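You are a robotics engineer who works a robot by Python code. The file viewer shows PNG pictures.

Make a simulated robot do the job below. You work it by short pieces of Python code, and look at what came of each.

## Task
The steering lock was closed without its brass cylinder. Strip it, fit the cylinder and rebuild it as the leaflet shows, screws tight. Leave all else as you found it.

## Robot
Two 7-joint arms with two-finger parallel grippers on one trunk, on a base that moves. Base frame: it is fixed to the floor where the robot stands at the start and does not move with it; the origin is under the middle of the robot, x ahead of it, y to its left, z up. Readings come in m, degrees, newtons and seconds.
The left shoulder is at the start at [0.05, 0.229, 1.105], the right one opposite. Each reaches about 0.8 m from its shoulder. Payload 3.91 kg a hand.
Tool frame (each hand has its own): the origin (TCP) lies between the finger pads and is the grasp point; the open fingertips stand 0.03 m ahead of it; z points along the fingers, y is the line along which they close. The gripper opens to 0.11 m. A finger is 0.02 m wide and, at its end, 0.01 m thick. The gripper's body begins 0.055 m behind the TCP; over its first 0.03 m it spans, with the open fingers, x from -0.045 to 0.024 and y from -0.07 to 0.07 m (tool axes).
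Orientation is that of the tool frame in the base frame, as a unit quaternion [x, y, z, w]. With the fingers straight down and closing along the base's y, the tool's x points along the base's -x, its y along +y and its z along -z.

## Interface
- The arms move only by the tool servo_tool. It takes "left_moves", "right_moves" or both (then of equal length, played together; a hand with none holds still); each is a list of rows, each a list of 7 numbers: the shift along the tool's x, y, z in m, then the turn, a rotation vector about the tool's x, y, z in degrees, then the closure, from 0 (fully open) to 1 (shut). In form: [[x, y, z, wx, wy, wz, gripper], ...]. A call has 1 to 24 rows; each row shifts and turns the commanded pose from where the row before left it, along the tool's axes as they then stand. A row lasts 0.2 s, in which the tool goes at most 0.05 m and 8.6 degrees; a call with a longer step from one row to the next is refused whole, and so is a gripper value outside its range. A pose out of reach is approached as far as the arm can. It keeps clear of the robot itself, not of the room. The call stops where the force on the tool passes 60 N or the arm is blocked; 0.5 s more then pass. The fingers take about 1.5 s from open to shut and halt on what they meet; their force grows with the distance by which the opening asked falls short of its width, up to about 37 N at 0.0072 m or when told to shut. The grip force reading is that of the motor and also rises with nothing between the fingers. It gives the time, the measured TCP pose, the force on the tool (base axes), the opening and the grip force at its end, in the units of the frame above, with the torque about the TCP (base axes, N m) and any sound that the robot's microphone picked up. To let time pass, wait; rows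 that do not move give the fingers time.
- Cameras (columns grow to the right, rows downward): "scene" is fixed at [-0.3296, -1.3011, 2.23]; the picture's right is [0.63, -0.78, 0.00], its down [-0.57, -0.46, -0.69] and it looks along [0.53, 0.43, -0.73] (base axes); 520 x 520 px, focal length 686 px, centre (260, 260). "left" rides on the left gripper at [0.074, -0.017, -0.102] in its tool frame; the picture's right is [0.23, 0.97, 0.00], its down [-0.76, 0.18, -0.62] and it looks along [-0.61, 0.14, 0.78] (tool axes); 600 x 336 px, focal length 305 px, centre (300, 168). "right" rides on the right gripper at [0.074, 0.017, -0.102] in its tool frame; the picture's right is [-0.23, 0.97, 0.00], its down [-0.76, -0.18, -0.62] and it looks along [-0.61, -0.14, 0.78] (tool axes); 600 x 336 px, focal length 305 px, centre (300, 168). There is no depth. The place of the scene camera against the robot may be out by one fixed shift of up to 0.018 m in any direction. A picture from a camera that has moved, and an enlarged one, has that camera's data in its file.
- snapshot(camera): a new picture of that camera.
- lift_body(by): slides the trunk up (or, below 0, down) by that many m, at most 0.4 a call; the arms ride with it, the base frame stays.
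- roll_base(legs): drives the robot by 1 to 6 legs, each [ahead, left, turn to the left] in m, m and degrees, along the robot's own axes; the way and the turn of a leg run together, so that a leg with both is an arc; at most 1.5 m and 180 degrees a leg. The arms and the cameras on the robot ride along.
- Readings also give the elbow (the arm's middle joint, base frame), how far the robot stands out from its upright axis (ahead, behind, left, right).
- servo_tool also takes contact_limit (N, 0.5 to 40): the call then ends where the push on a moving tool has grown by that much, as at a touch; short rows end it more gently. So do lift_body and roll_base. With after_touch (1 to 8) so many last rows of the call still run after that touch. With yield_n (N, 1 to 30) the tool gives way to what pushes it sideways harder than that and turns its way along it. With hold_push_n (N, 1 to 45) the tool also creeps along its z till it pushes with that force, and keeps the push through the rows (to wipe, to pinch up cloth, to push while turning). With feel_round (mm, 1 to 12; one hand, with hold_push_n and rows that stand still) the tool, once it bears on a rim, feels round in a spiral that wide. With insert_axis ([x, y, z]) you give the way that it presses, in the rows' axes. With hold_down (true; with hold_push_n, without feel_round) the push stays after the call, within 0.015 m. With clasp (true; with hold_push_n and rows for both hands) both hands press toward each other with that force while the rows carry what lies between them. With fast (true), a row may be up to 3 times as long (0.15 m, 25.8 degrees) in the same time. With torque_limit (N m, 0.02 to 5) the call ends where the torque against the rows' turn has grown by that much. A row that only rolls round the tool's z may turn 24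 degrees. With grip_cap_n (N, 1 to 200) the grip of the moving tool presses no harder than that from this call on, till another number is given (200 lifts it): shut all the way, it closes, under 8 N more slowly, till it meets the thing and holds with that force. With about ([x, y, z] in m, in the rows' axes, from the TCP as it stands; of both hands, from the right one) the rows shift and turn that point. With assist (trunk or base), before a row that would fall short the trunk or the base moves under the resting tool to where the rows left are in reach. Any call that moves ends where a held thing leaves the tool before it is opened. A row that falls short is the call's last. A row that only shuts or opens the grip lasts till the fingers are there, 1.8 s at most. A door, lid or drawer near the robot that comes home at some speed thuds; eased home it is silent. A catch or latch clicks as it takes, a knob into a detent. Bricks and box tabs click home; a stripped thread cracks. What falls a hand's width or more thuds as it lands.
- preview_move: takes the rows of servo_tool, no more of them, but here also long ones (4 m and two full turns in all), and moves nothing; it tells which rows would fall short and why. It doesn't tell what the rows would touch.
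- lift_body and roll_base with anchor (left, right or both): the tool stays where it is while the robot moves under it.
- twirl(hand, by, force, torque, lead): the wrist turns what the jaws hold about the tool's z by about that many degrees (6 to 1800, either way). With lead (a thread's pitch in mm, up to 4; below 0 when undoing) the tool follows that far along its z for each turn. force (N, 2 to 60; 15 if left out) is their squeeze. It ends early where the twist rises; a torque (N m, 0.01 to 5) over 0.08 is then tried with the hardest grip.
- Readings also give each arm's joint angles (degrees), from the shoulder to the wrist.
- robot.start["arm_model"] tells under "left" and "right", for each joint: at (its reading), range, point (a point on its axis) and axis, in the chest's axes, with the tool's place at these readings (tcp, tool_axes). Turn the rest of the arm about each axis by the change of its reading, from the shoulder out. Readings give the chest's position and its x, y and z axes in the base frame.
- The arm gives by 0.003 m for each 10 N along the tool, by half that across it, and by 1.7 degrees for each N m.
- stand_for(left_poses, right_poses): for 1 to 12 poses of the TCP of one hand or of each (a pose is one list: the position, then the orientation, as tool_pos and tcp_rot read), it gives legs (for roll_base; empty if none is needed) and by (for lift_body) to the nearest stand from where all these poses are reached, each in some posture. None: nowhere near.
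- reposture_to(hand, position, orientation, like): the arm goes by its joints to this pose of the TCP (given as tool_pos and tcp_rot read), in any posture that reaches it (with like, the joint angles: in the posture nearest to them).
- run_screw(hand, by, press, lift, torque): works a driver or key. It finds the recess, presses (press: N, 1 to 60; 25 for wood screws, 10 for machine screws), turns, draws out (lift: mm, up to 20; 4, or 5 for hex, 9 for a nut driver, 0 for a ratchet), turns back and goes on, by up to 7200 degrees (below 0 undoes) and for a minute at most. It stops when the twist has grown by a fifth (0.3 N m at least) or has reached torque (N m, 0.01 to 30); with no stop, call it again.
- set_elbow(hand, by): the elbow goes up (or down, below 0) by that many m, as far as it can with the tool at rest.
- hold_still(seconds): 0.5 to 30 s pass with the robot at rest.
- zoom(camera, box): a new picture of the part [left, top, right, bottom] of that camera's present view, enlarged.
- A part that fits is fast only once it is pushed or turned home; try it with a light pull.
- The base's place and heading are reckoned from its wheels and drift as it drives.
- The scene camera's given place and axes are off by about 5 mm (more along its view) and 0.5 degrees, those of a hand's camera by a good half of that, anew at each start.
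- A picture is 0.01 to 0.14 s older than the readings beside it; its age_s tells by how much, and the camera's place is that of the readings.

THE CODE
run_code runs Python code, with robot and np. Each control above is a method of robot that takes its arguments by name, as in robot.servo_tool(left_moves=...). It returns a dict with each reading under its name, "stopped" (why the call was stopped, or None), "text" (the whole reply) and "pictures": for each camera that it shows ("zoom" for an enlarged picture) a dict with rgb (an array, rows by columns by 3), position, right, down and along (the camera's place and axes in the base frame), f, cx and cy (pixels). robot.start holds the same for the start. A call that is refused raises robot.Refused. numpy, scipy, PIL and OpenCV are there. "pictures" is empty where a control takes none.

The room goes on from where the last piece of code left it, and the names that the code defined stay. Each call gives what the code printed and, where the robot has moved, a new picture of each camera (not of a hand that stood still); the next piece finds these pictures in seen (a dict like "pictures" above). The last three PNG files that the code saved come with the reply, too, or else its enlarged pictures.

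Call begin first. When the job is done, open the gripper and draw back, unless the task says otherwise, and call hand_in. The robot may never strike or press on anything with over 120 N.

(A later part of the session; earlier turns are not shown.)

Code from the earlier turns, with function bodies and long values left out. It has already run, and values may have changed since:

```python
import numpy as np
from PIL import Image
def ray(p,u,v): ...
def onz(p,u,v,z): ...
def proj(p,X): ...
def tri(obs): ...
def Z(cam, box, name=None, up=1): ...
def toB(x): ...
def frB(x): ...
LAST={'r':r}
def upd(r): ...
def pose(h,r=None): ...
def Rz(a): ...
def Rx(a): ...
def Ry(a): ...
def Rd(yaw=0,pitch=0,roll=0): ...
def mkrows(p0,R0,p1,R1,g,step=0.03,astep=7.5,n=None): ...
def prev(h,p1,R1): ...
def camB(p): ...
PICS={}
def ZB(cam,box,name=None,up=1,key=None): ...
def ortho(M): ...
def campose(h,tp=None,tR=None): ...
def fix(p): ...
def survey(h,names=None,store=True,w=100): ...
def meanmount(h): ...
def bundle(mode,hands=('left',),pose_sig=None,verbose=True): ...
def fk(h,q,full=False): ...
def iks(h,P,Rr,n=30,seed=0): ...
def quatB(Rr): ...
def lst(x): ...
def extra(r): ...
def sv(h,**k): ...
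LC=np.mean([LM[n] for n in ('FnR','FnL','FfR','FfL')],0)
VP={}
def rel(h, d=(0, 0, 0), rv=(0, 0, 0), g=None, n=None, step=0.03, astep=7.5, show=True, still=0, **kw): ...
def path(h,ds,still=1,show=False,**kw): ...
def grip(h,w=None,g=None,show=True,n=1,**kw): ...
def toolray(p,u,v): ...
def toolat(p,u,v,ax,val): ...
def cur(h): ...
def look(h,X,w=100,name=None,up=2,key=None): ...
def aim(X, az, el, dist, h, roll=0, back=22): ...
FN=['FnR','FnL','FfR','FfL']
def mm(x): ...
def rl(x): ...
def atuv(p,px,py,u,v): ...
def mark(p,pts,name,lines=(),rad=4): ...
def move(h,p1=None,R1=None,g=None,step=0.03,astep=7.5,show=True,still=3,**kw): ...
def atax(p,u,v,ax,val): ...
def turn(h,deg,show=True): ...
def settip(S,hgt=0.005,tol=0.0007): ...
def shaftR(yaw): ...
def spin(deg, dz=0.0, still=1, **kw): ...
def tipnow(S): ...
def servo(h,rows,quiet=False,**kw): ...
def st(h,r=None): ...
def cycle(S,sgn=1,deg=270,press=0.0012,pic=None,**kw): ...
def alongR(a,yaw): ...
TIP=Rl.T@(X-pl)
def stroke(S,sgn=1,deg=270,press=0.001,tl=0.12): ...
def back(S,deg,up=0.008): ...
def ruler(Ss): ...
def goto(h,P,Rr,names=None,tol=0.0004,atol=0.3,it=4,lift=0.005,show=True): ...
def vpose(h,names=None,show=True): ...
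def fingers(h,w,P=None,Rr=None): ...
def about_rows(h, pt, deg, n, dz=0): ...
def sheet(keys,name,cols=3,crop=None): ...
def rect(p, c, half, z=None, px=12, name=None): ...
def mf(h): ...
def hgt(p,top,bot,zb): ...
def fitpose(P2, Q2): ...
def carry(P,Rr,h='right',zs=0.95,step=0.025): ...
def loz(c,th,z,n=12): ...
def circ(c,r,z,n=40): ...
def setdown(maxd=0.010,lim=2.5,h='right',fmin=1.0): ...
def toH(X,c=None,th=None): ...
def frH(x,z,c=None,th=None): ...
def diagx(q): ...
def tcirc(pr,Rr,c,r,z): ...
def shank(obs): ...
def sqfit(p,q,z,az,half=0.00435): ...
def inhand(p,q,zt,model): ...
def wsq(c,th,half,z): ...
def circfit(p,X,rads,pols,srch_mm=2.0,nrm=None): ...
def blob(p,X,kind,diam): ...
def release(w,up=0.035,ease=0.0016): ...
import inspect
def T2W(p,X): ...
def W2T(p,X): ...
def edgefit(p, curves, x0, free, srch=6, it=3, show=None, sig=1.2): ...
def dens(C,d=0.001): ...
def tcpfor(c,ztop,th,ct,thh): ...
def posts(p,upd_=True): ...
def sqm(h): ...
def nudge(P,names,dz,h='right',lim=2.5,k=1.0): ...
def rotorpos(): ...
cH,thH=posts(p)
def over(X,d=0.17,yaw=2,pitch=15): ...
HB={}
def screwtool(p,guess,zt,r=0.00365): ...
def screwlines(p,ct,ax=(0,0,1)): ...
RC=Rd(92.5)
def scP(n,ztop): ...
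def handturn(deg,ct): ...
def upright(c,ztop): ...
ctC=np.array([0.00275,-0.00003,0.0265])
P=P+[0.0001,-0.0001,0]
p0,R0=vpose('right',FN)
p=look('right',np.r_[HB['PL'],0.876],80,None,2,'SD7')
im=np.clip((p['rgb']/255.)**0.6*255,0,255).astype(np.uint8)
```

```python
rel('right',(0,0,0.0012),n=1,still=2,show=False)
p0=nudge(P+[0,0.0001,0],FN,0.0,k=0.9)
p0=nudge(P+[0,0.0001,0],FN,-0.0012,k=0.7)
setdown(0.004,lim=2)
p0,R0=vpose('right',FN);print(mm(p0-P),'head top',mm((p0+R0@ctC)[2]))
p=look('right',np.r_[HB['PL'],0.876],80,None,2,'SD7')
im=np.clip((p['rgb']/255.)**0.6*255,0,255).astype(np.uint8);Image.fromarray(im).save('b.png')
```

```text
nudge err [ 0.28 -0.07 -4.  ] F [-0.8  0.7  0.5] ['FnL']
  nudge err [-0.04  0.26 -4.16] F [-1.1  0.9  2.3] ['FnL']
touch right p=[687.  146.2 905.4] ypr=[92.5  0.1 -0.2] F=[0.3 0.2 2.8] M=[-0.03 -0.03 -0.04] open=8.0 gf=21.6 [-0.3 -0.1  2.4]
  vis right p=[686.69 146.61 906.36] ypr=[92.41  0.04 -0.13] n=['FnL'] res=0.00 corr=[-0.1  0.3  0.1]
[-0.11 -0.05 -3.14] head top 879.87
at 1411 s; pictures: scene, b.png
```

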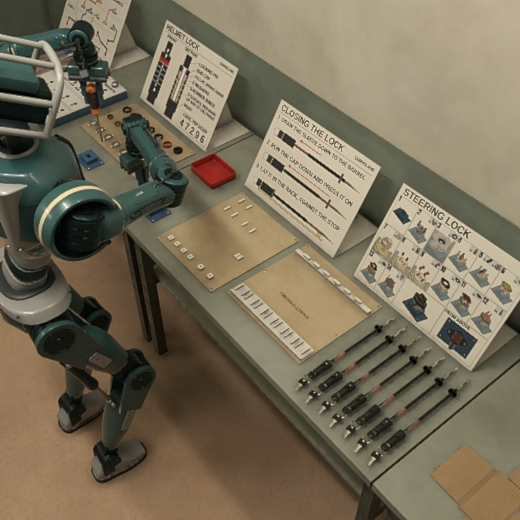

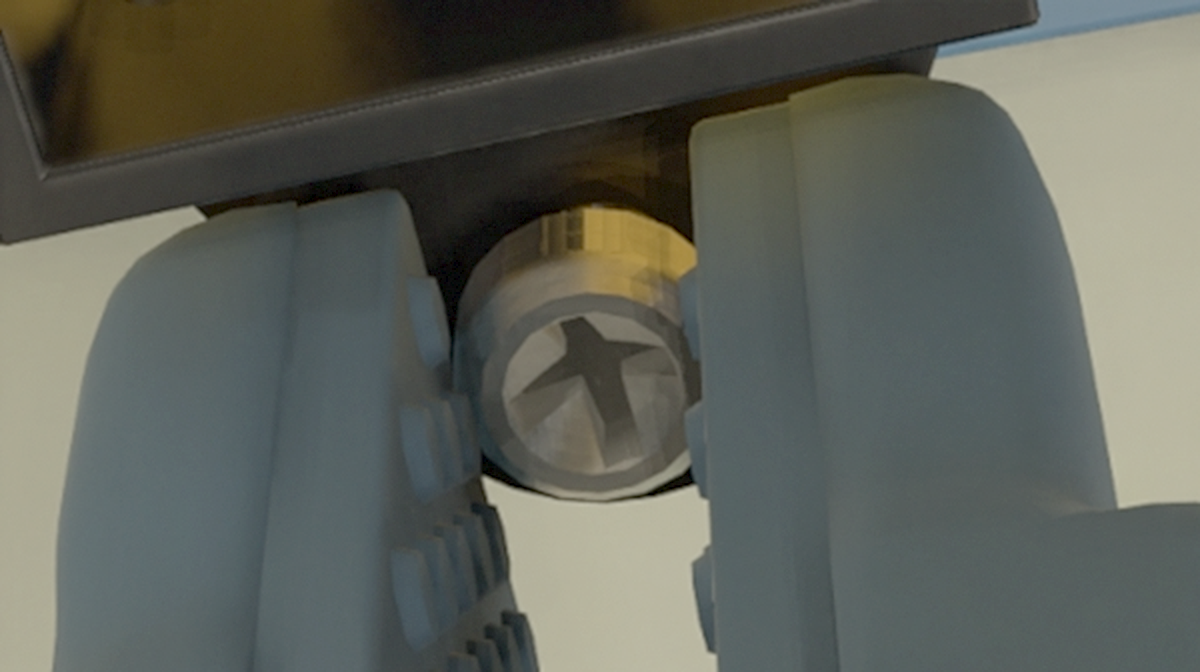

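```python
handturn(15,ctC)
rel('right',(0,0,0.0006),still=3,show=False);print(mf('right'))
grip('right',0.0135,n=3)
rel('right',(0,0,0.035),step=0.003,still=2,show=False)
grip('right',0.08,n=2,grip_cap_n=200,show=False)
move('right',[0.7125,0.110,0.94],Rd(2,15))
vpose('right',FN)
p=look('right',np.r_[cH,0.876],200,None,2,'SE1')
def heads(p,z):
    out={}
    for n in ('PR','PL'):
        uv,s=circfit(p,np.r_[HB[n],z[n]],[0.0029,0.0045],[1,0],srch_mm=2.5);out[n]=onz(p,*uv,z[n]);print(n,mm(out[n][:2]-HB[n]),round(s,2))
    return out
hd=heads(p,{'PR':0.8792,'PL':0.8792})
mark(p,[],'a.png',upright(HB['PR'],0.8792)+upright(HB['PL'],0.8792))
move('right',[0.64,0.05,0.98],Rd(50,-20),show=False)
PW,RW=aim([LC[0],LC[1],0.862],22,30,0.26,'right',back=20)
move('right',PW,RW)
vpose('right',FN)
SR=np.r_[HB['PR'],0.8755];SL=np.r_[HB['PL'],0.8755]
p=look('right',np.r_[cH,0.872],120,None,2,'SE2')
mark(p,[],'b.png',ruler([SR,SL]))
```

```text
right p=[687.6 146.2 905.3] ypr=[77.9  0.1 -0.2] F=[ 0.3 -0.9  3.5] M=[-0.03 -0.04 -0.01] open=8.0 gf=22.1 [ 0.4 -0.5  2.6]
[ 0.1 -0.8  0.2]
right p=[687.7 146.2 905.3] ypr=[77.4 -0.1 -0.2] F=[-0.6 -0.5  0.5] M=[ 0.01 -0.01 -0.01] open=13.8 gf=0.0
right p=[711.3 110.4 939.3] ypr=[ 2.1 15.  -0.2] F=[ 0.2  0.5 -0.1] M=[ 0.    0.   -0.01] open=79.8 gf=0.1
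  vis right p=[711.64 110.32 940.1 ] ypr=[ 2.04 15.   -0.12] n=['FnL', 'FfR', 'FfL'] res=0.05 corr=[1.  0.1 0.8]
PR [-0.12  0.07] 0.87
PL [ 0.34 -0.02] 0.85
right p=[599.9  62.  959.5] ypr=[ 22.  -39.8   0.5] F=[ 0.3  0.2 -0.2] M=[ 0.03 -0.03 -0.01] open=79.8 gf=0.0
  vis right p=[598.84  62.28 959.12] ypr=[ 21.97 -39.78   0.51] n=['FfR'] res=0.00 corr=[-0.2  0.5 -0.2]
at 1425 s; pictures: scene, right, a.png, b.png
```

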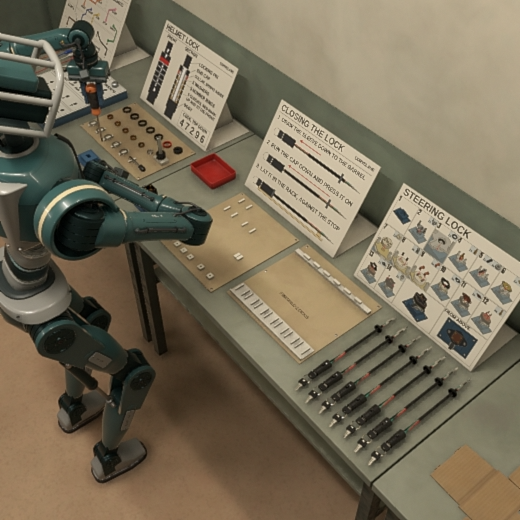

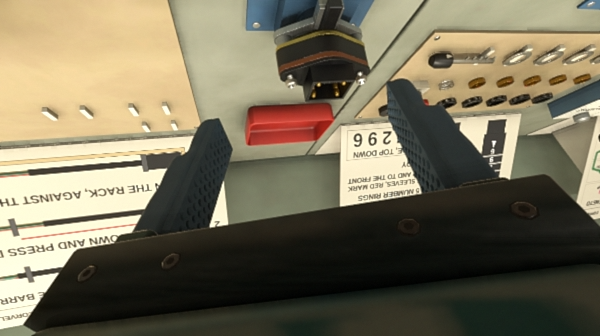

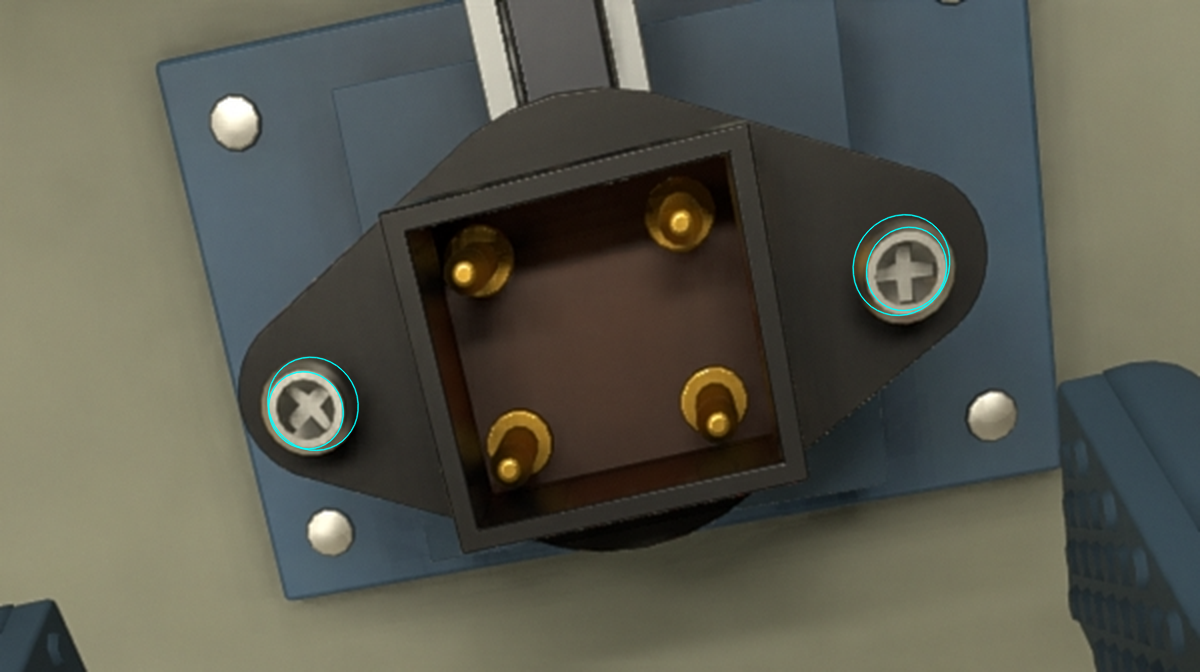

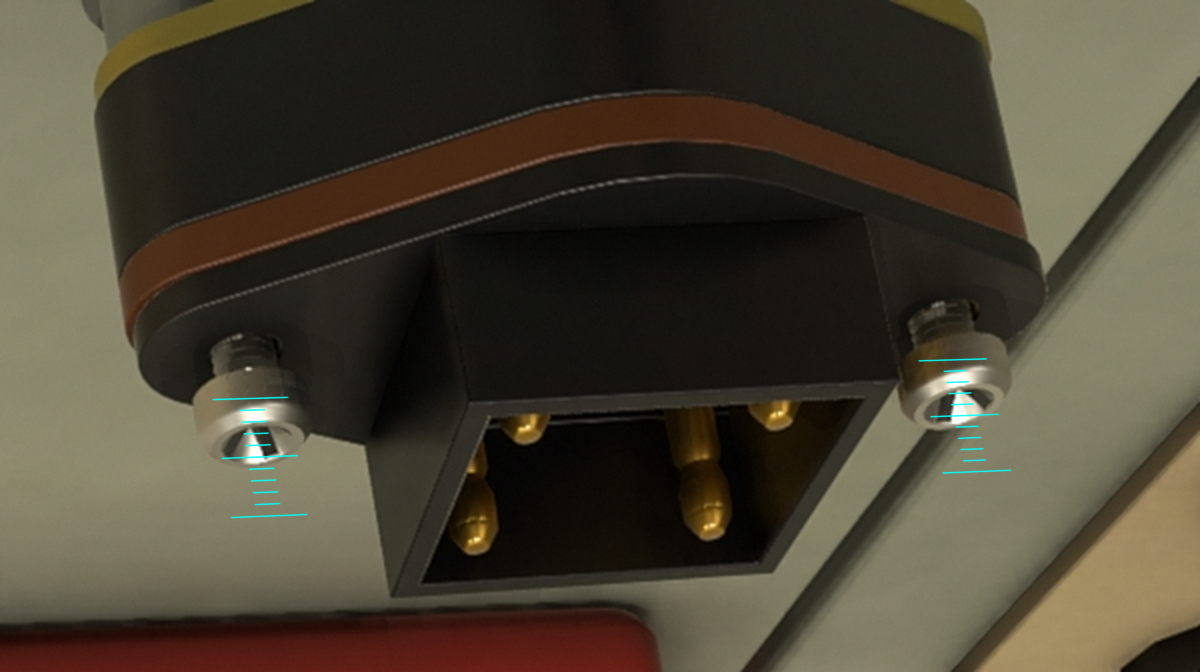

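```python
p=PICS['SE1']
def armang(p,a,b,z):
    d=onz(p,*b,z)-onz(p,*a,z);return np.degrees(np.arctan2(d[1],d[0]))%90
aL=[armang(p,(908,246),(907,301),0.8792),armang(p,(881,275),(935,270),0.8792)]
aR=[armang(p,(295,388),(322,431),0.8792),armang(p,(285,424),(327,397),0.8792)]
print(np.round(aL,1),np.round(aR,1));print(st('left'),LAST['r']['left_joint angles'])
SL0=hd['PL'].copy();SR0=hd['PR'].copy()
Rl=shaftR(45);Pl=SL0+[0,0,0.035]-Rl@TIP
move('left',Pl+[0,0.0,0.02],Rl,step=0.02,astep=5)
move('left',Pl,Rl,step=0.01)
pl,Rl=vpose('left',FN)
print(tipnow(SL0),LAST['r']['left_joint angles'])
q=look('left',pl+Rl@TIP,120,None,2,'DA');mark(q,[pl+Rl@TIP,SL0],'a.png')
p=look('right',SL0+[0,0,0.018],120,None,2,'DB');mark(p,[pl+Rl@TIP,SL0],'b.png')
```

```text
[82.9 84.9] [20.4 20.9]
left p=[ 660.1  330.4 1117.8] ypr=[45.3  0.4  0.3] F=[-1.1 -0.1 -0.6] M=[-0.03 -0.02  0.02] open=31.4 gf=32.3 [99.8, 73.0, -80.9, 114.5, -79.2, 105.8, -91.8]
left p=[ 687.6  143.4 1105. ] ypr=[44.7 -0.4 -0.3] F=[ 0.1  0.5 -1.2] M=[-0.04  0.02 -0.01] open=31.4 gf=33.0
left p=[ 685.2  145.5 1086.5] ypr=[45.3 -0.5  0.3] F=[ 0.8  0.7 -1.9] M=[ 0.02 -0.02  0.  ] open=31.4 gf=32.8
  vis left p=[ 686.01  144.54 1086.22] ypr=[45.31 -0.39  0.27] n=['FnL', 'FfL'] res=0.02 corr=[ 0.2 -0.3 -0.3]
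[-1.25  1.54 35.95] [96.8, 42.5, -83.3, 112.8, -81.1, 98.8, -63.8]
at 1429 s; pictures: scene, left, a.png, b.png
```

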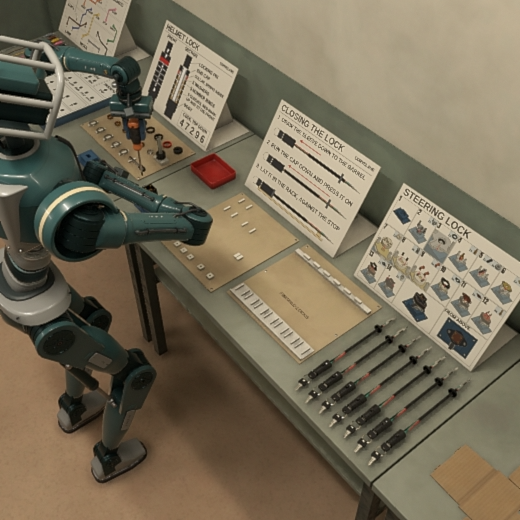

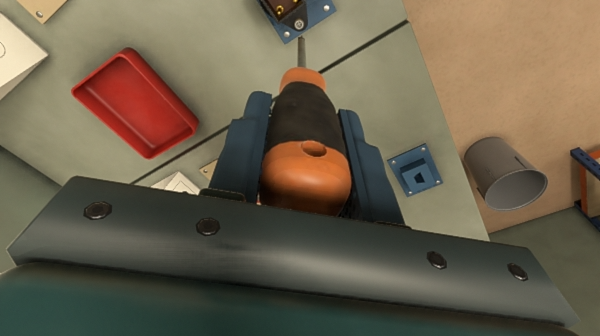

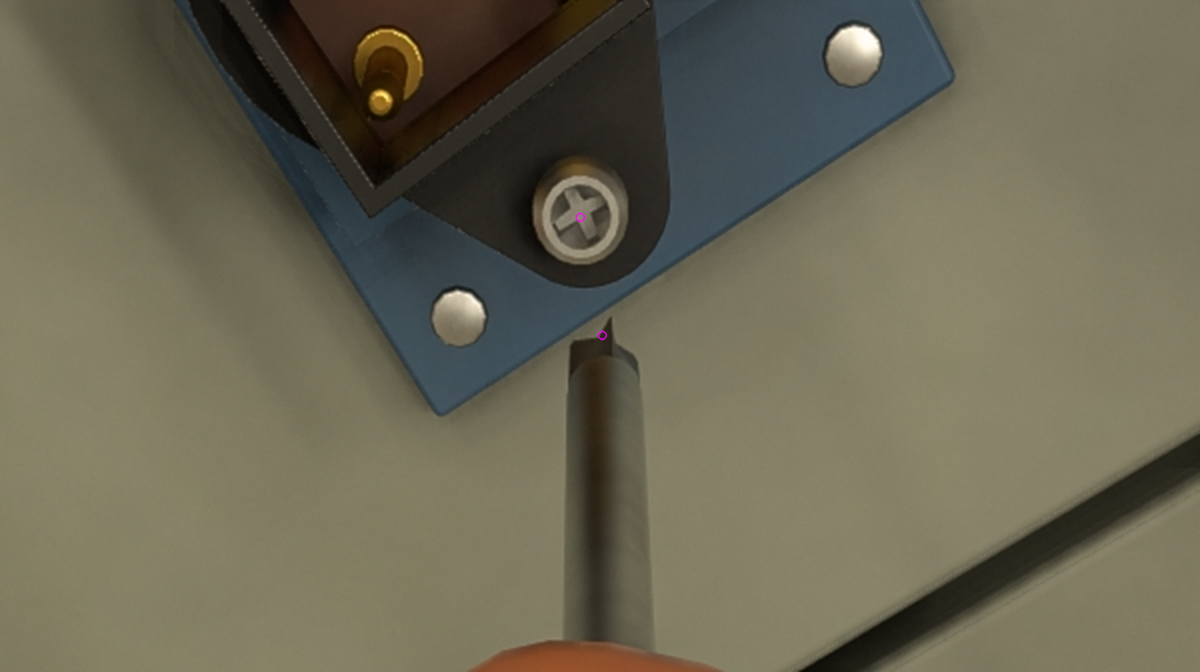

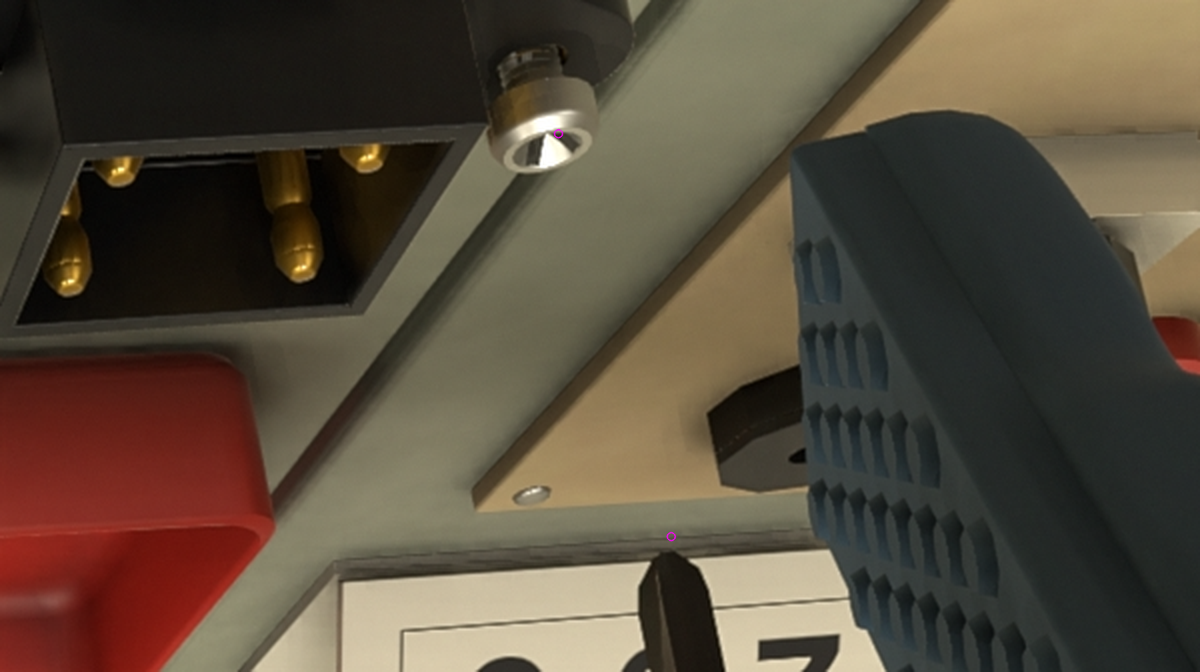

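```python
grip('left',g=1,n=2,grip_cap_n=200)
spin(171-45.3,still=2);print(st('left'))
vpose('left',FN);print(tipnow(SL0))
settip(SL0,0.012,0.001)
settip(SL0,0.003,0.0005)
pl,Rl=cur('left');print(st('left'),VP['leftn'],np.degrees(np.arccos(-(Rl@TIP)[2]/np.linalg.norm(TIP))).round(2))
q=look('left',pl+Rl@TIP,70,None,2,'DA');mark(q,[pl+Rl@TIP,SL0],'a.png')
vpose('right',FN,show=False)
p=look('right',SL0+[0,0,0.003],60,None,2,'DB');mark(p,[pl+Rl@TIP,SL0],'b.png')
```

```text
left p=[ 685.3  145.5 1086.7] ypr=[45.3 -0.5  0.3] F=[-0.3 -0.6 -1.1] M=[0.02 0.01 0.01] open=31.4 gf=32.3
left p=[ 685.7  145.7 1086.3] ypr=[171.   -0.7  -0.2] F=[-0.1 -0.  -0.9] M=[-0.01 -0.01 -0.02] open=31.4 gf=33.1
  vis left p=[ 686.65  144.7  1085.84] ypr=[171.04  -0.65  -0.21] n=[] res=0.00 corr=[0. 0. 0.]
[-1.07  1.59 35.58]
  tip [ 0.91  0.46 13.  ]
  tip [-0.03 -0.23 11.88]
  tip [-1.45  0.02  3.36]
  tip [ 0.66 -0.91  2.66]
  tip [ 0.17 -0.5   2.72]
  tip [-0.22 -0.17  2.97]
left p=[ 687.4  142.7 1052.6] ypr=[170.9  -0.7  -0.2] F=[-0.5  0.5 -1.3] M=[-0.02 -0.   -0.03] open=31.4 gf=32.6 [] 0.41
at 1440 s; pictures: scene, left, a.png, b.png
```

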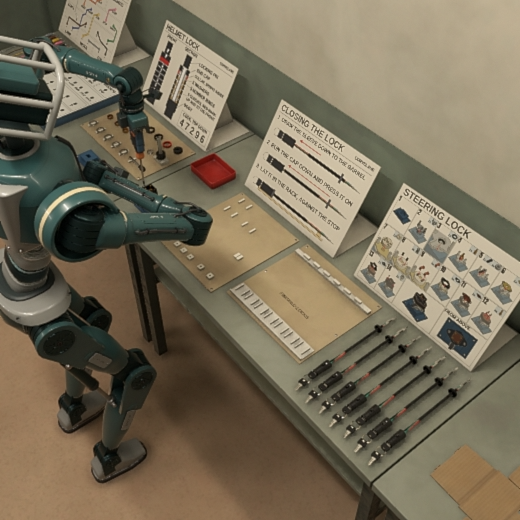

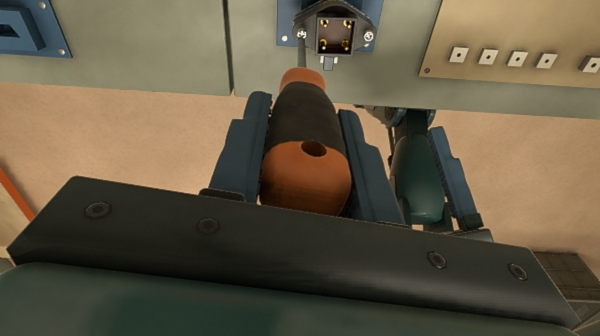

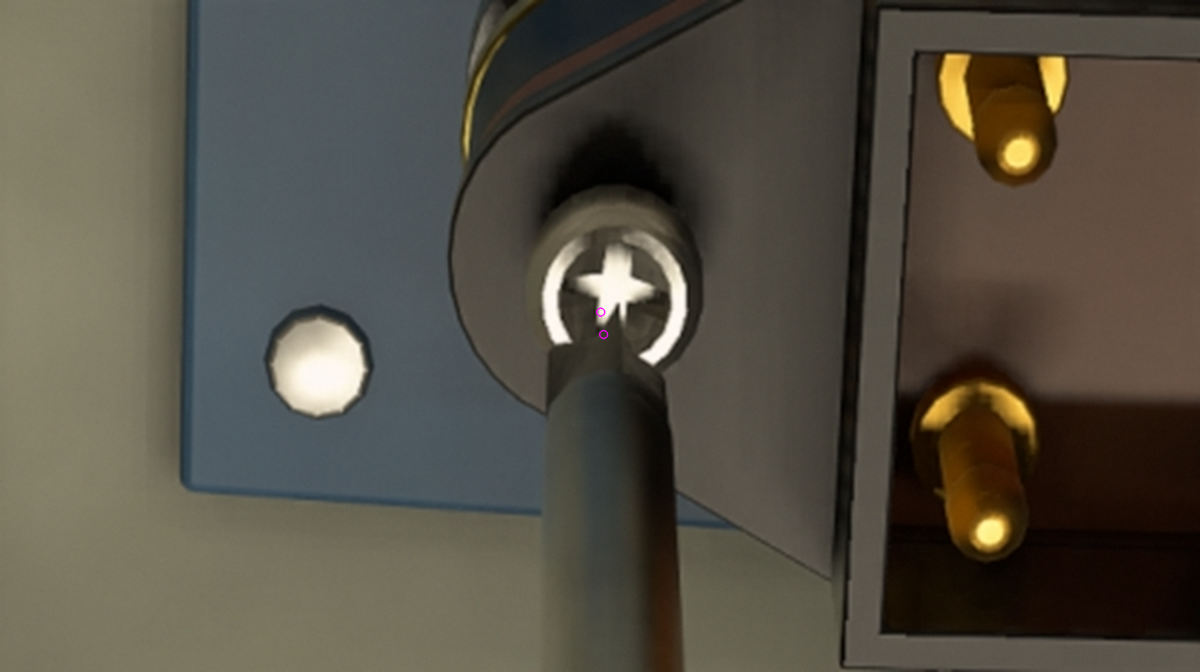

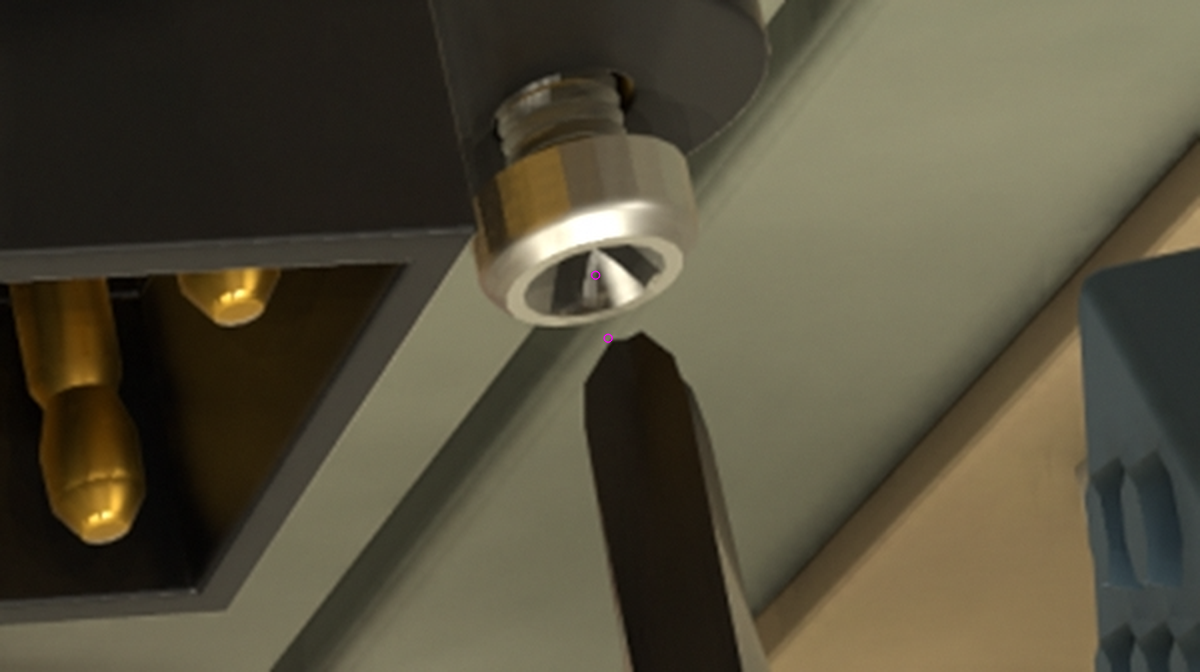

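```python
def seehead(S,name=None):
    pl,Rl=cur('left');q=look('left',S,70,None,2,'HD')
    uv,s=circfit(q,S,[0.0029,0.0045],[0,0],srch_mm=2.5)
    X=onz(q,*uv,S[2]);e=X-(pl+Rl@TIP)
    if name: mark(q,[pl+Rl@TIP],name,[circ(X,0.0029,S[2]),circ(X,0.0045,S[2]-0.002)])
    return e,s
def aimtip(S,hgt=0.002,tol=0.00035,it=5):
    for i in range(it):
        e,s=seehead(S);print('  head-tip',mm(e),round(s,2))
        if np.linalg.norm(e[:2])<tol: break
        dz=e[2]+hgt
        rel('left',(e[0]*0.7,e[1]*0.7,min(dz,0.001) if abs(dz)>0.001 else 0),n=2,still=3,show=False)
    return e
e,s=seehead(SL0,'a.png');print(mm(e),s)
e=aimtip(SL0,0.003)
e,s=seehead(SL0,'a.png')
p=look('right',SL0+[0,0,0.003],60,None,2,'DB');Image.fromarray(p['rgb']).save('b.png')
```

```text
[ 0.92 -0.45 -2.97] 0.5213672965764999
  head-tip [ 0.92 -0.45 -2.97] 0.52
  head-tip [-0.66 -0.7  -2.94] 0.45
  head-tip [ 0.09  0.15 -2.34] 0.49
at 1443 s; pictures: scene, a.png, b.png
```

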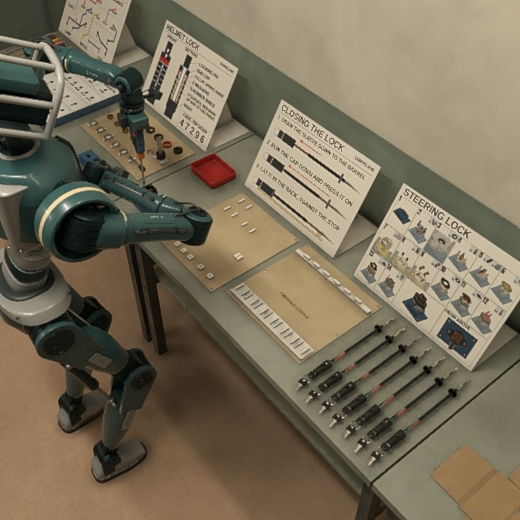

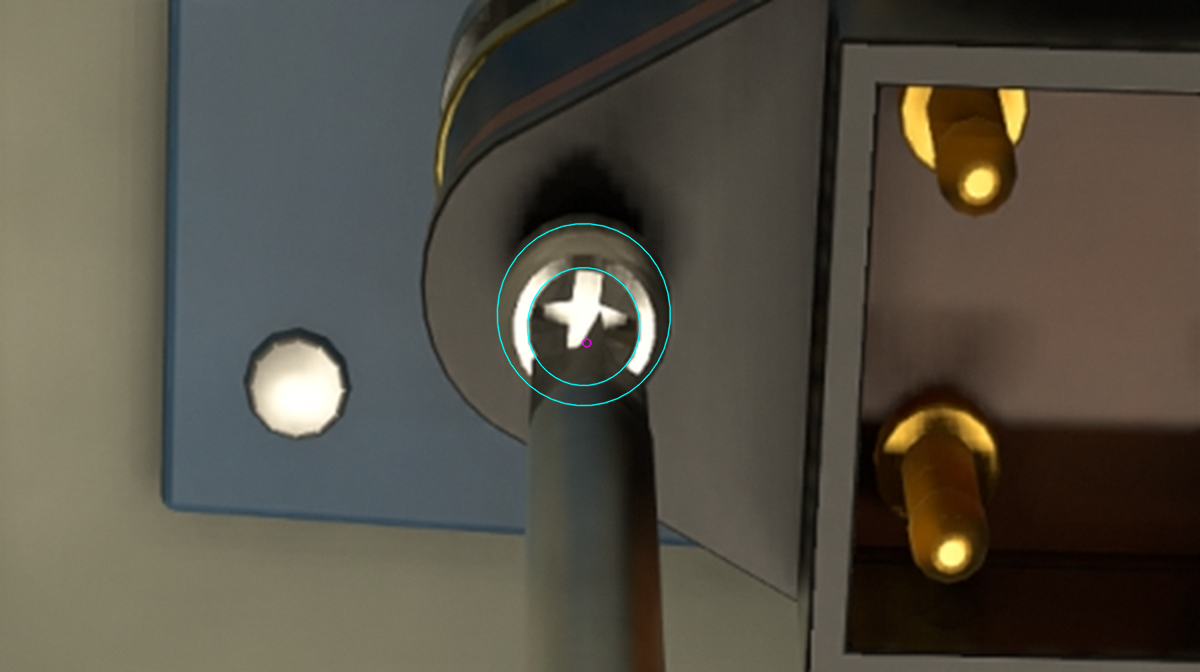

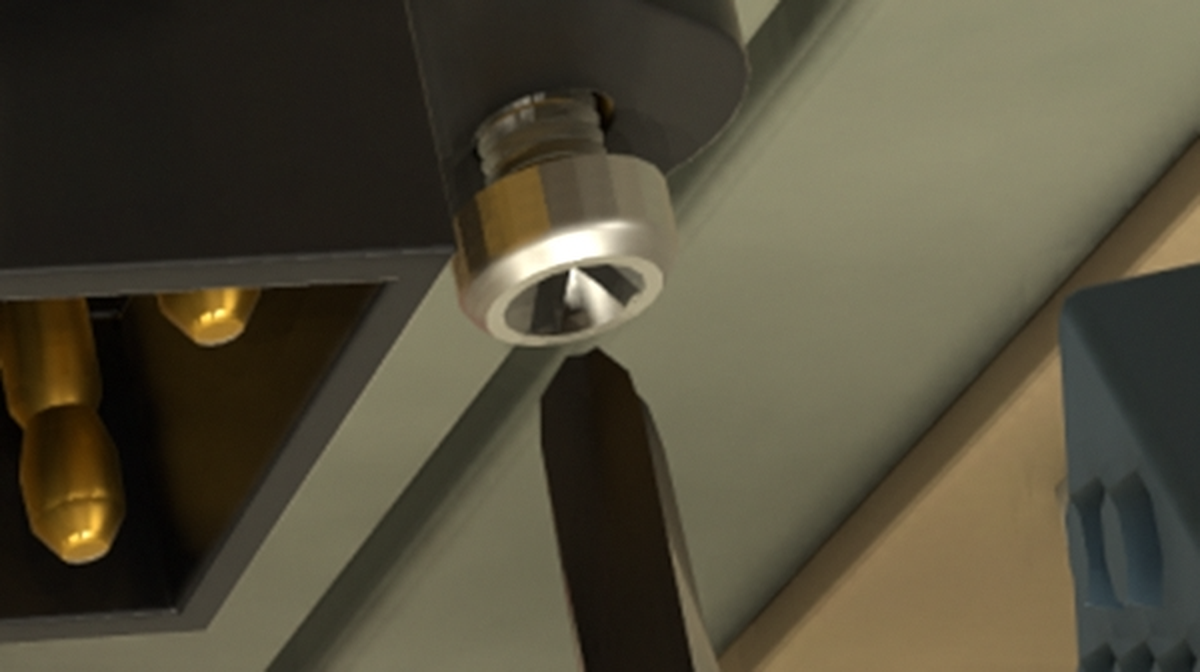

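```python
def watch(S,name,w=60,key='WB'):
    p=look('right',S+[0,0,0.001],w,None,1,key);return p['rgb']
ims=[]
r=rel('left',(0,0,-0.008),step=0.001,contact_limit=3,still=0);print(tipnow(SL0))
rel('left',(0,0,-0.0007),still=3);print(mf('left'),tipnow(SL0))
ims.append(watch(SL,None))
for k in range(2):
    r=spin(-90,dz=-0.0002,still=3,torque_limit=0.12);print(st('left'),mf('left'),tipnow(SL0))
    ims.append(watch(SL,None))
    if r['stopped']: break
while len(ims)<4: ims.append(ims[-1]*0)
Image.fromarray(np.vstack([np.hstack(ims[:2]),np.hstack(ims[2:])])).save('a.png')
```

```text
> stopped in row 8 (left hand): touch
left p=[ 688.7  144.4 1046.8] ypr=[170.9  -0.6  -0.3] F=[-0.8  1.6 -0.3] M=[ 0.02 -0.05  0.01] open=31.4 gf=32.5 STOP
[ 1.1   1.72 -3.46]
left p=[ 688.7  144.4 1046.8] ypr=[170.9  -0.6  -0.2] F=[-0.3 -0.1  0.1] M=[ 0.03 -0.03  0.  ] open=31.4 gf=32.5
[ 0.2 -0.  -0.1] [ 1.11  1.38 -3.46]
left p=[ 686.1  142.5 1047.1] ypr=[81.  -0.5 -0.1] F=[-0.3 -0.5 -0.1] M=[ 0.04  0.01 -0.01] open=31.4 gf=33.1 [ 0.  -0.1  0.1] [-0.5  -0.7  -3.16]
left p=[ 686.3  142.8 1046.9] ypr=[-9.  -0.1  0. ] F=[-0.4 -0.4  0. ] M=[ 0.01 -0.01 -0.01] open=31.4 gf=32.4 [0.  0.1 0.3] [-1.01 -0.76 -3.36]
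at 1452 s; pictures: scene, left, a.png
```

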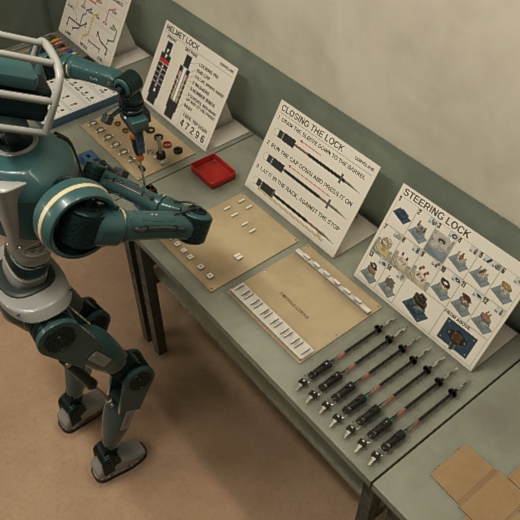

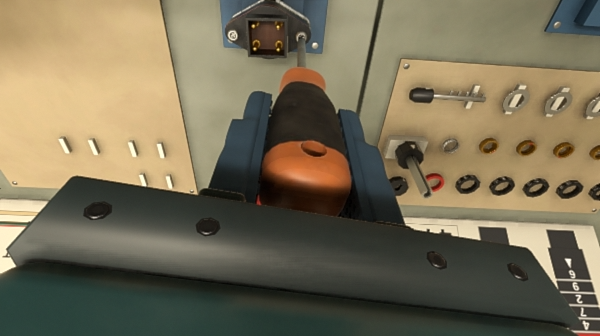

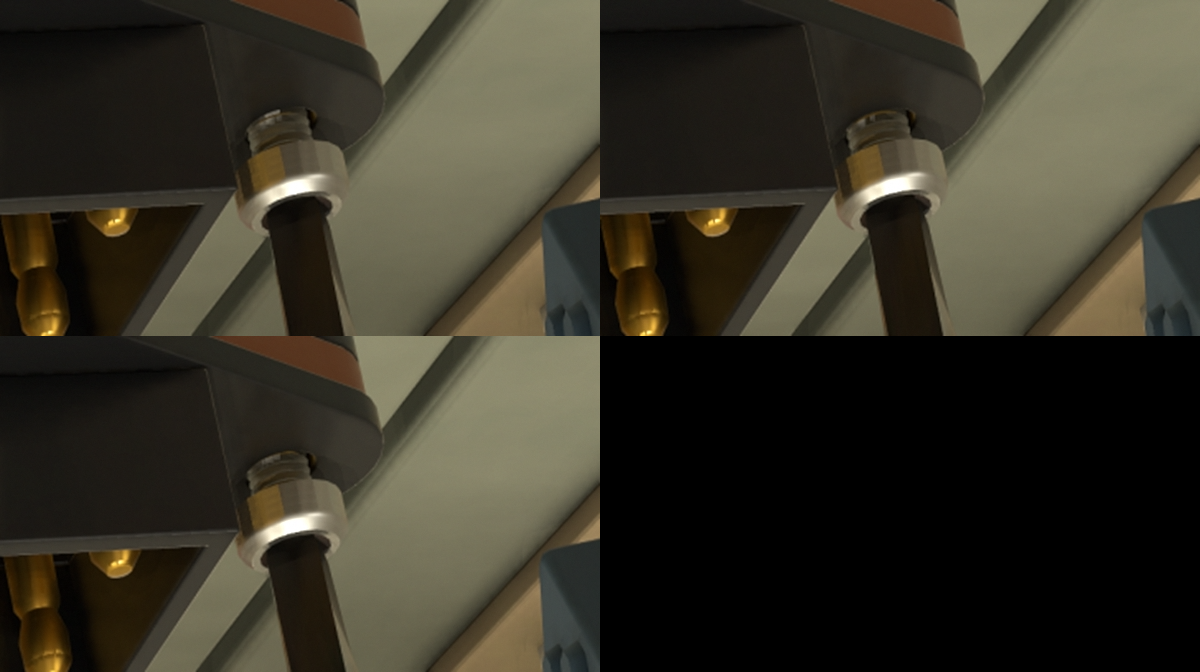

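```python
import types
names=[k for k,v in globals().items() if not k.startswith('_') and not isinstance(v,(types.FunctionType,types.ModuleType))]
print(names)
for k in names:
    v=globals()[k]
    if isinstance(v,dict) and 'text' in v: print(k,v['text'][:200])
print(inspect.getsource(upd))
import linecache,re
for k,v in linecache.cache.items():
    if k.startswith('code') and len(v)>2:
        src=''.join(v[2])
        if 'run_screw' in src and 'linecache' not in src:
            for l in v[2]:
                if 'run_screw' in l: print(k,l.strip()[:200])
Image.fromarray(ims[0]).save('a.png')
```

```text
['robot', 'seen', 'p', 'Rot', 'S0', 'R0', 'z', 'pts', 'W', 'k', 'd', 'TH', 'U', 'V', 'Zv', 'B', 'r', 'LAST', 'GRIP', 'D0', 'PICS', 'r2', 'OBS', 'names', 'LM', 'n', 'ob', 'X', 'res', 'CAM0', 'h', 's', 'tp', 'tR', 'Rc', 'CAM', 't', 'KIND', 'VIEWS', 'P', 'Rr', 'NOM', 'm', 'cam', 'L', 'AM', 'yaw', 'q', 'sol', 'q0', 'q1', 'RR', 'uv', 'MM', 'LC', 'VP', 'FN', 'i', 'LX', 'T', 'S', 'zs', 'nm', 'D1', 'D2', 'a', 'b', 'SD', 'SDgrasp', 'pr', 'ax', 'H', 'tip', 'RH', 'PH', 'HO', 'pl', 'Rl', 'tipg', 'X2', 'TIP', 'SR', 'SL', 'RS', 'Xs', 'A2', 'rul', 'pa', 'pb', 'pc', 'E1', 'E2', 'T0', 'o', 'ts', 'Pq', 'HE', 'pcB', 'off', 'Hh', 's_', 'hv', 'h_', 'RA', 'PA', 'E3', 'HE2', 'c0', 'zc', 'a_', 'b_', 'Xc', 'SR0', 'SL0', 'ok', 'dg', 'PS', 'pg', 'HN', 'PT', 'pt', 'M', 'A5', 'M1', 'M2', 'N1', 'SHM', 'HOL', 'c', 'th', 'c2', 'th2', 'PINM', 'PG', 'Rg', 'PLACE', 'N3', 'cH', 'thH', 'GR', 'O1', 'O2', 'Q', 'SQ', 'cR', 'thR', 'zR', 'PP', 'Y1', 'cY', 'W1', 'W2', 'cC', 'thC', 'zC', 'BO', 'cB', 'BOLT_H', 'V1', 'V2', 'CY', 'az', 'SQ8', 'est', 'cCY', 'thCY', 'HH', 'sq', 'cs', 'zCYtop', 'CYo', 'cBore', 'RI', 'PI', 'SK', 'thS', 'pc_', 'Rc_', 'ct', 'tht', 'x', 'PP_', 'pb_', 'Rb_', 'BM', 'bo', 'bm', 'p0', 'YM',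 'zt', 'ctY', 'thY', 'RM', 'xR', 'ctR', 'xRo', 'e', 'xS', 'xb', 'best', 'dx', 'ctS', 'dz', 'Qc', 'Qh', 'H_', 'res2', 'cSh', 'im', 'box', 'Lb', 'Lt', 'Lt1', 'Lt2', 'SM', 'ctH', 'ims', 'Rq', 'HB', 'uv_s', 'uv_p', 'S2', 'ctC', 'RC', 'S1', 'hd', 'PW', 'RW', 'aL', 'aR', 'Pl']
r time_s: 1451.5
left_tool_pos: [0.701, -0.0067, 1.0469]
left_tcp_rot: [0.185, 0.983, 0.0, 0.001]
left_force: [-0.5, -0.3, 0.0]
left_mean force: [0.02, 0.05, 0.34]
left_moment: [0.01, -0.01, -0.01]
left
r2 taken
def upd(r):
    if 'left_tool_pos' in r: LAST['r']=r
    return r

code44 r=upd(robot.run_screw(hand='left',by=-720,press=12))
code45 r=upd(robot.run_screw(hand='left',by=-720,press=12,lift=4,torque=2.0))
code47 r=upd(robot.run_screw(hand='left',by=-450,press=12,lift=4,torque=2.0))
at 1452 s; pictures: a.png
```

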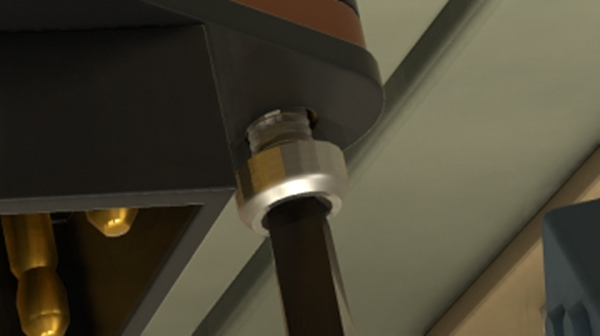

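```python
def halfturn(S,deg=180,push=5,tl=0.12,backdeg=180,ims=None):
    if backdeg:
        rel('left',(0,0,0.0065),step=0.002,show=False)
        spin(backdeg,still=2)
    e=aimtip(S,0.003,tol=0.0005,it=4)
    r=rel('left',(0,0,-0.009),step=0.001,contact_limit=3,still=0,show=False,quiet=True);t=tipnow(S)
    if not r['stopped']: print('no touch',t);return None
    r=spin(-deg,still=2,torque_limit=tl,hold_push_n=push)
    print('in at',t,'->',tipnow(S),st('left'))
    if ims is not None: ims.append(watch(np.r_[S[:2],0.8755],None))
    return r
def grid(ims,name):
    ims=list(ims)
    while len(ims)%2: ims.append(ims[-1]*0)
    Image.fromarray(np.vstack([np.hstack(ims[i:i+2]) for i in range(0,len(ims),2)])).save(name)
ims=[]
for k in range(2):
    SL0[2]-=0.0004
    r=halfturn(SL0,ims=ims)
    if r is None or r['stopped']: break
grid(ims,'a.png')
```

```text
head-tip [ 1.2   0.57 -2.54] 0.5
  head-tip [ 0.4  -0.32 -2.04] 0.47
  head-tip [ 0.38 -0.26 -2.14] 0.47
in at [ 1.98 -0.08 -3.86] -> [ 0.6   0.15 -3.46] left p=[ 688.   143.3 1046.4] ypr=[-9.3 -0.1  0.1] F=[0.9 0.2 5.6] M=[0.04 0.03 0.06] open=31.4 gf=32.7
  head-tip [ 0.    0.6  -1.04] 0.48
  head-tip [-0.42  0.63 -2.94] 0.48
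  head-tip [ 0.44 -0.83 -2.14] 0.49
  head-tip [-0.59 -0.18 -1.94] 0.45
in at [ 1.07  0.04 -3.36] -> [ 0.79  0.09 -3.87] left p=[ 687.8  143.6 1045.6] ypr=[-9.4 -0.2  0. ] F=[-0.5 -0.4  5.2] M=[-0.    0.11  0.03] open=31.4 gf=33.0
at 1485 s; pictures: scene, a.png
```

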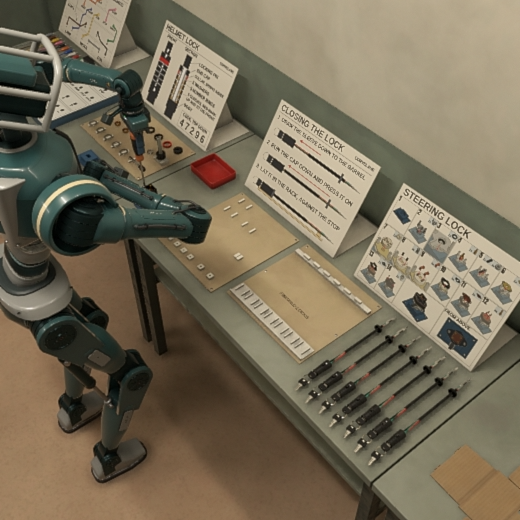

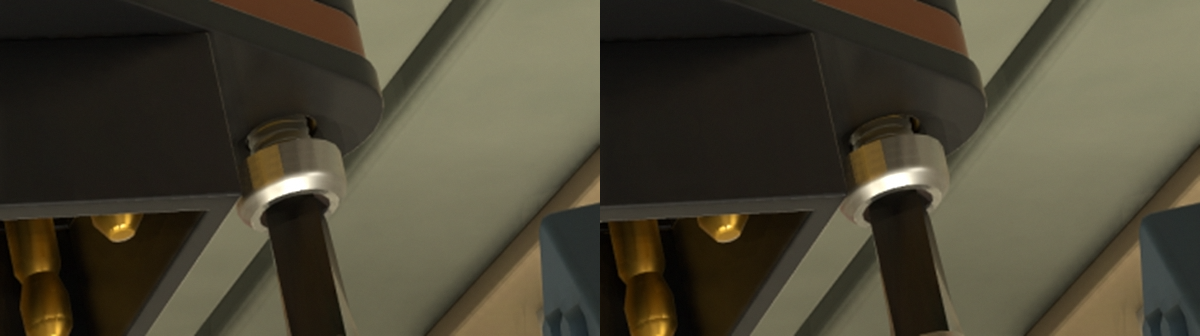

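```python
rel('left',(0,0,0.025),step=0.004,show=False)
Rl=shaftR(17.6);move('left',SR0+[0,0,0.018]-Rl@TIP,Rl,step=0.015,show=False)
spin(180,still=2);print(st('left'))
pl,Rl=pose('left');e=SR0+[0,0,0.006]-(pl+Rl@TIP);rel('left',e,step=0.004,still=3,show=False)
e=aimtip(SR0,0.003)
e,s=seehead(SR0,'a.png')
grid([watch(SR+[0,0,0.004],None)],'b.png')
```

```text
left p=[ 688.7   87.8 1069.3] ypr=[-162.3   -0.5    0.2] F=[-1.1 -0.1 -1.4] M=[-0.01 -0.   -0.01] open=31.4 gf=32.9
  head-tip [-0.14  0.67 -7.14] 0.56
  head-tip [-0.1  -0.12 -1.44] 0.48
at 1496 s; pictures: scene, left, a.png, b.png
```

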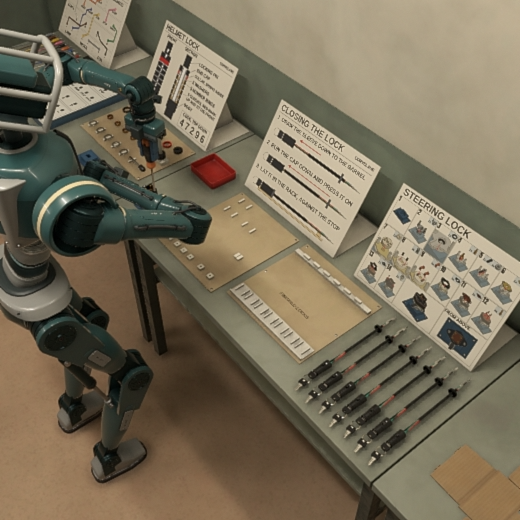

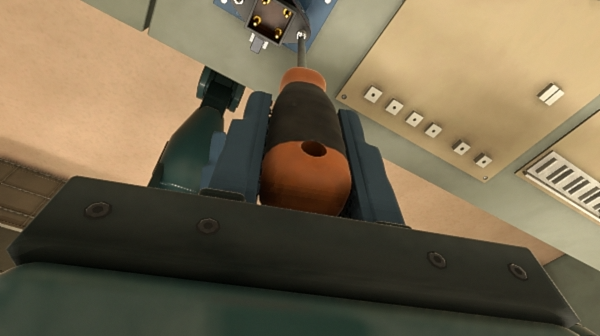

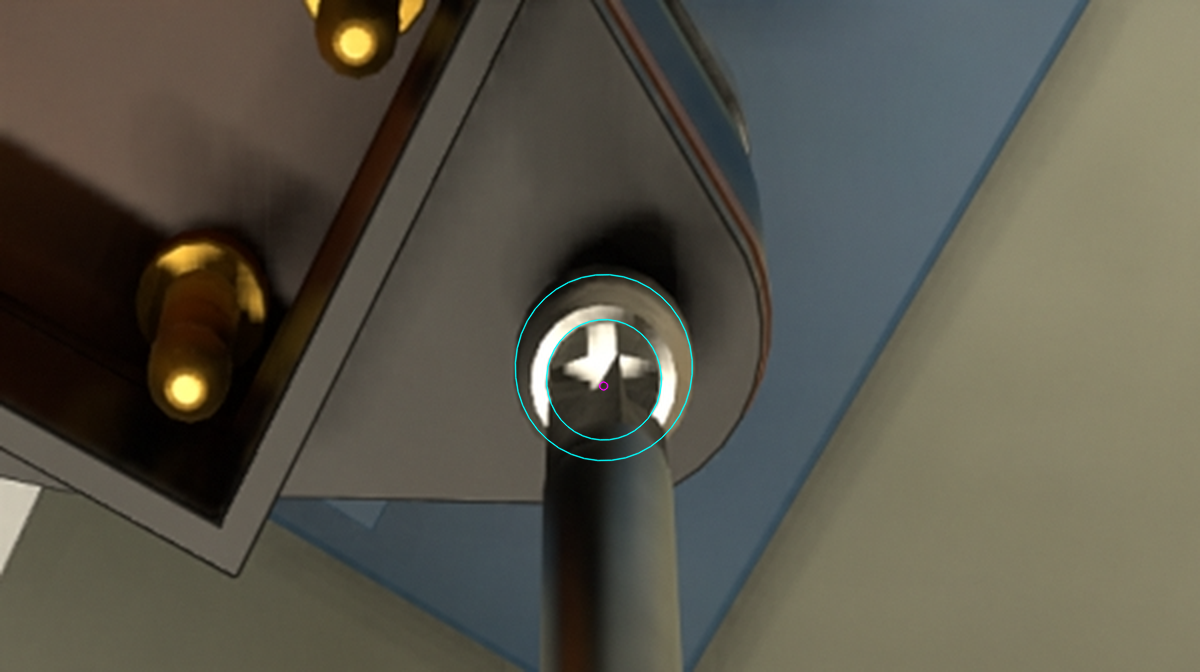

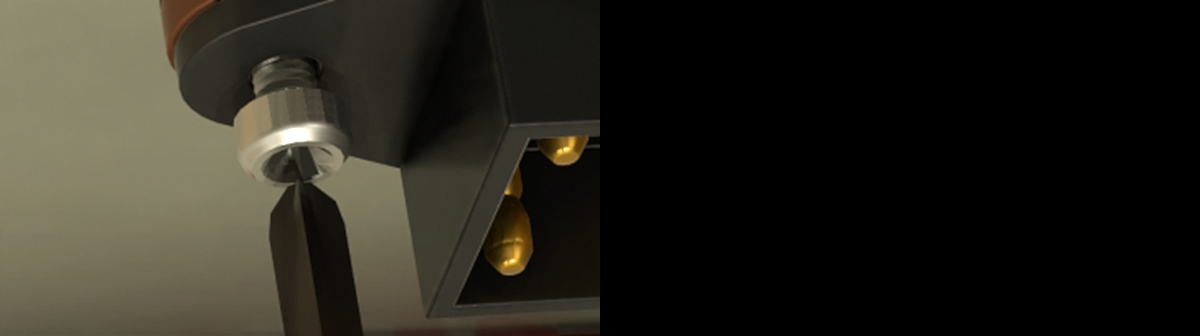

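```python
ims=[]
for k in range(4):
    r=halfturn(SR0,ims=ims,backdeg=180 if k else 0,push=3 if k==0 else 5)
    SR0[2]-=0.0004
    if r is None or r['stopped']: break
grid(ims,'a.png')
```

```text
head-tip [-0.1  -0.12 -1.44] 0.48
in at [ 0.96  0.8  -2.46] -> [-0.52  0.04 -3.86] left p=[ 688.6   86.5 1046.4] ypr=[17.6 -0.2 -0.2] F=[0.3 0.2 2.7] M=[-0.02  0.02  0.01] open=31.4 gf=32.8
  head-tip [-0.98 -0.59 -2.54] 0.49
  head-tip [-0.3   0.24 -2.24] 0.51
in at [ 0.53  0.33 -3.96] -> [-0.05 -0.9  -5.06] left p=[ 688.6   85.8 1044.8] ypr=[17.6 -0.3 -0.4] F=[-0.7  0.9  4.4] M=[ 0.    0.   -0.02] open=31.4 gf=33.0
  head-tip [ 0.18 -0.52 -1.24] 0.5
  head-tip [ 0.15 -0.34 -1.24] 0.49
in at [ 0.14  0.02 -3.56] -> [-2.38 -0.13 -3.76] left p=[ 687.1   86.1 1045.7] ypr=[17.6 -0.1 -0.1] F=[0.5 0.5 4.4] M=[-0.04 -0.02  0.02] open=31.4 gf=32.4
  head-tip [-1.15  0.1  -1.44] 0.49
  head-tip [ 0.31  0.42 -1.63] 0.52
  head-tip [-0.1   0.18 -3.74] 0.52
in at [-0.11 -0.59 -2.87] -> [-0.28 -1.1  -3.36] left p=[ 688.2   85.2 1045.7] ypr=[17.7 -0.4 -0.3] F=[ 0.8 -0.4  5.7] M=[-0.02 -0.01  0.01] open=31.4 gf=32.7
at 1548 s; pictures: scene, left, a.png
```

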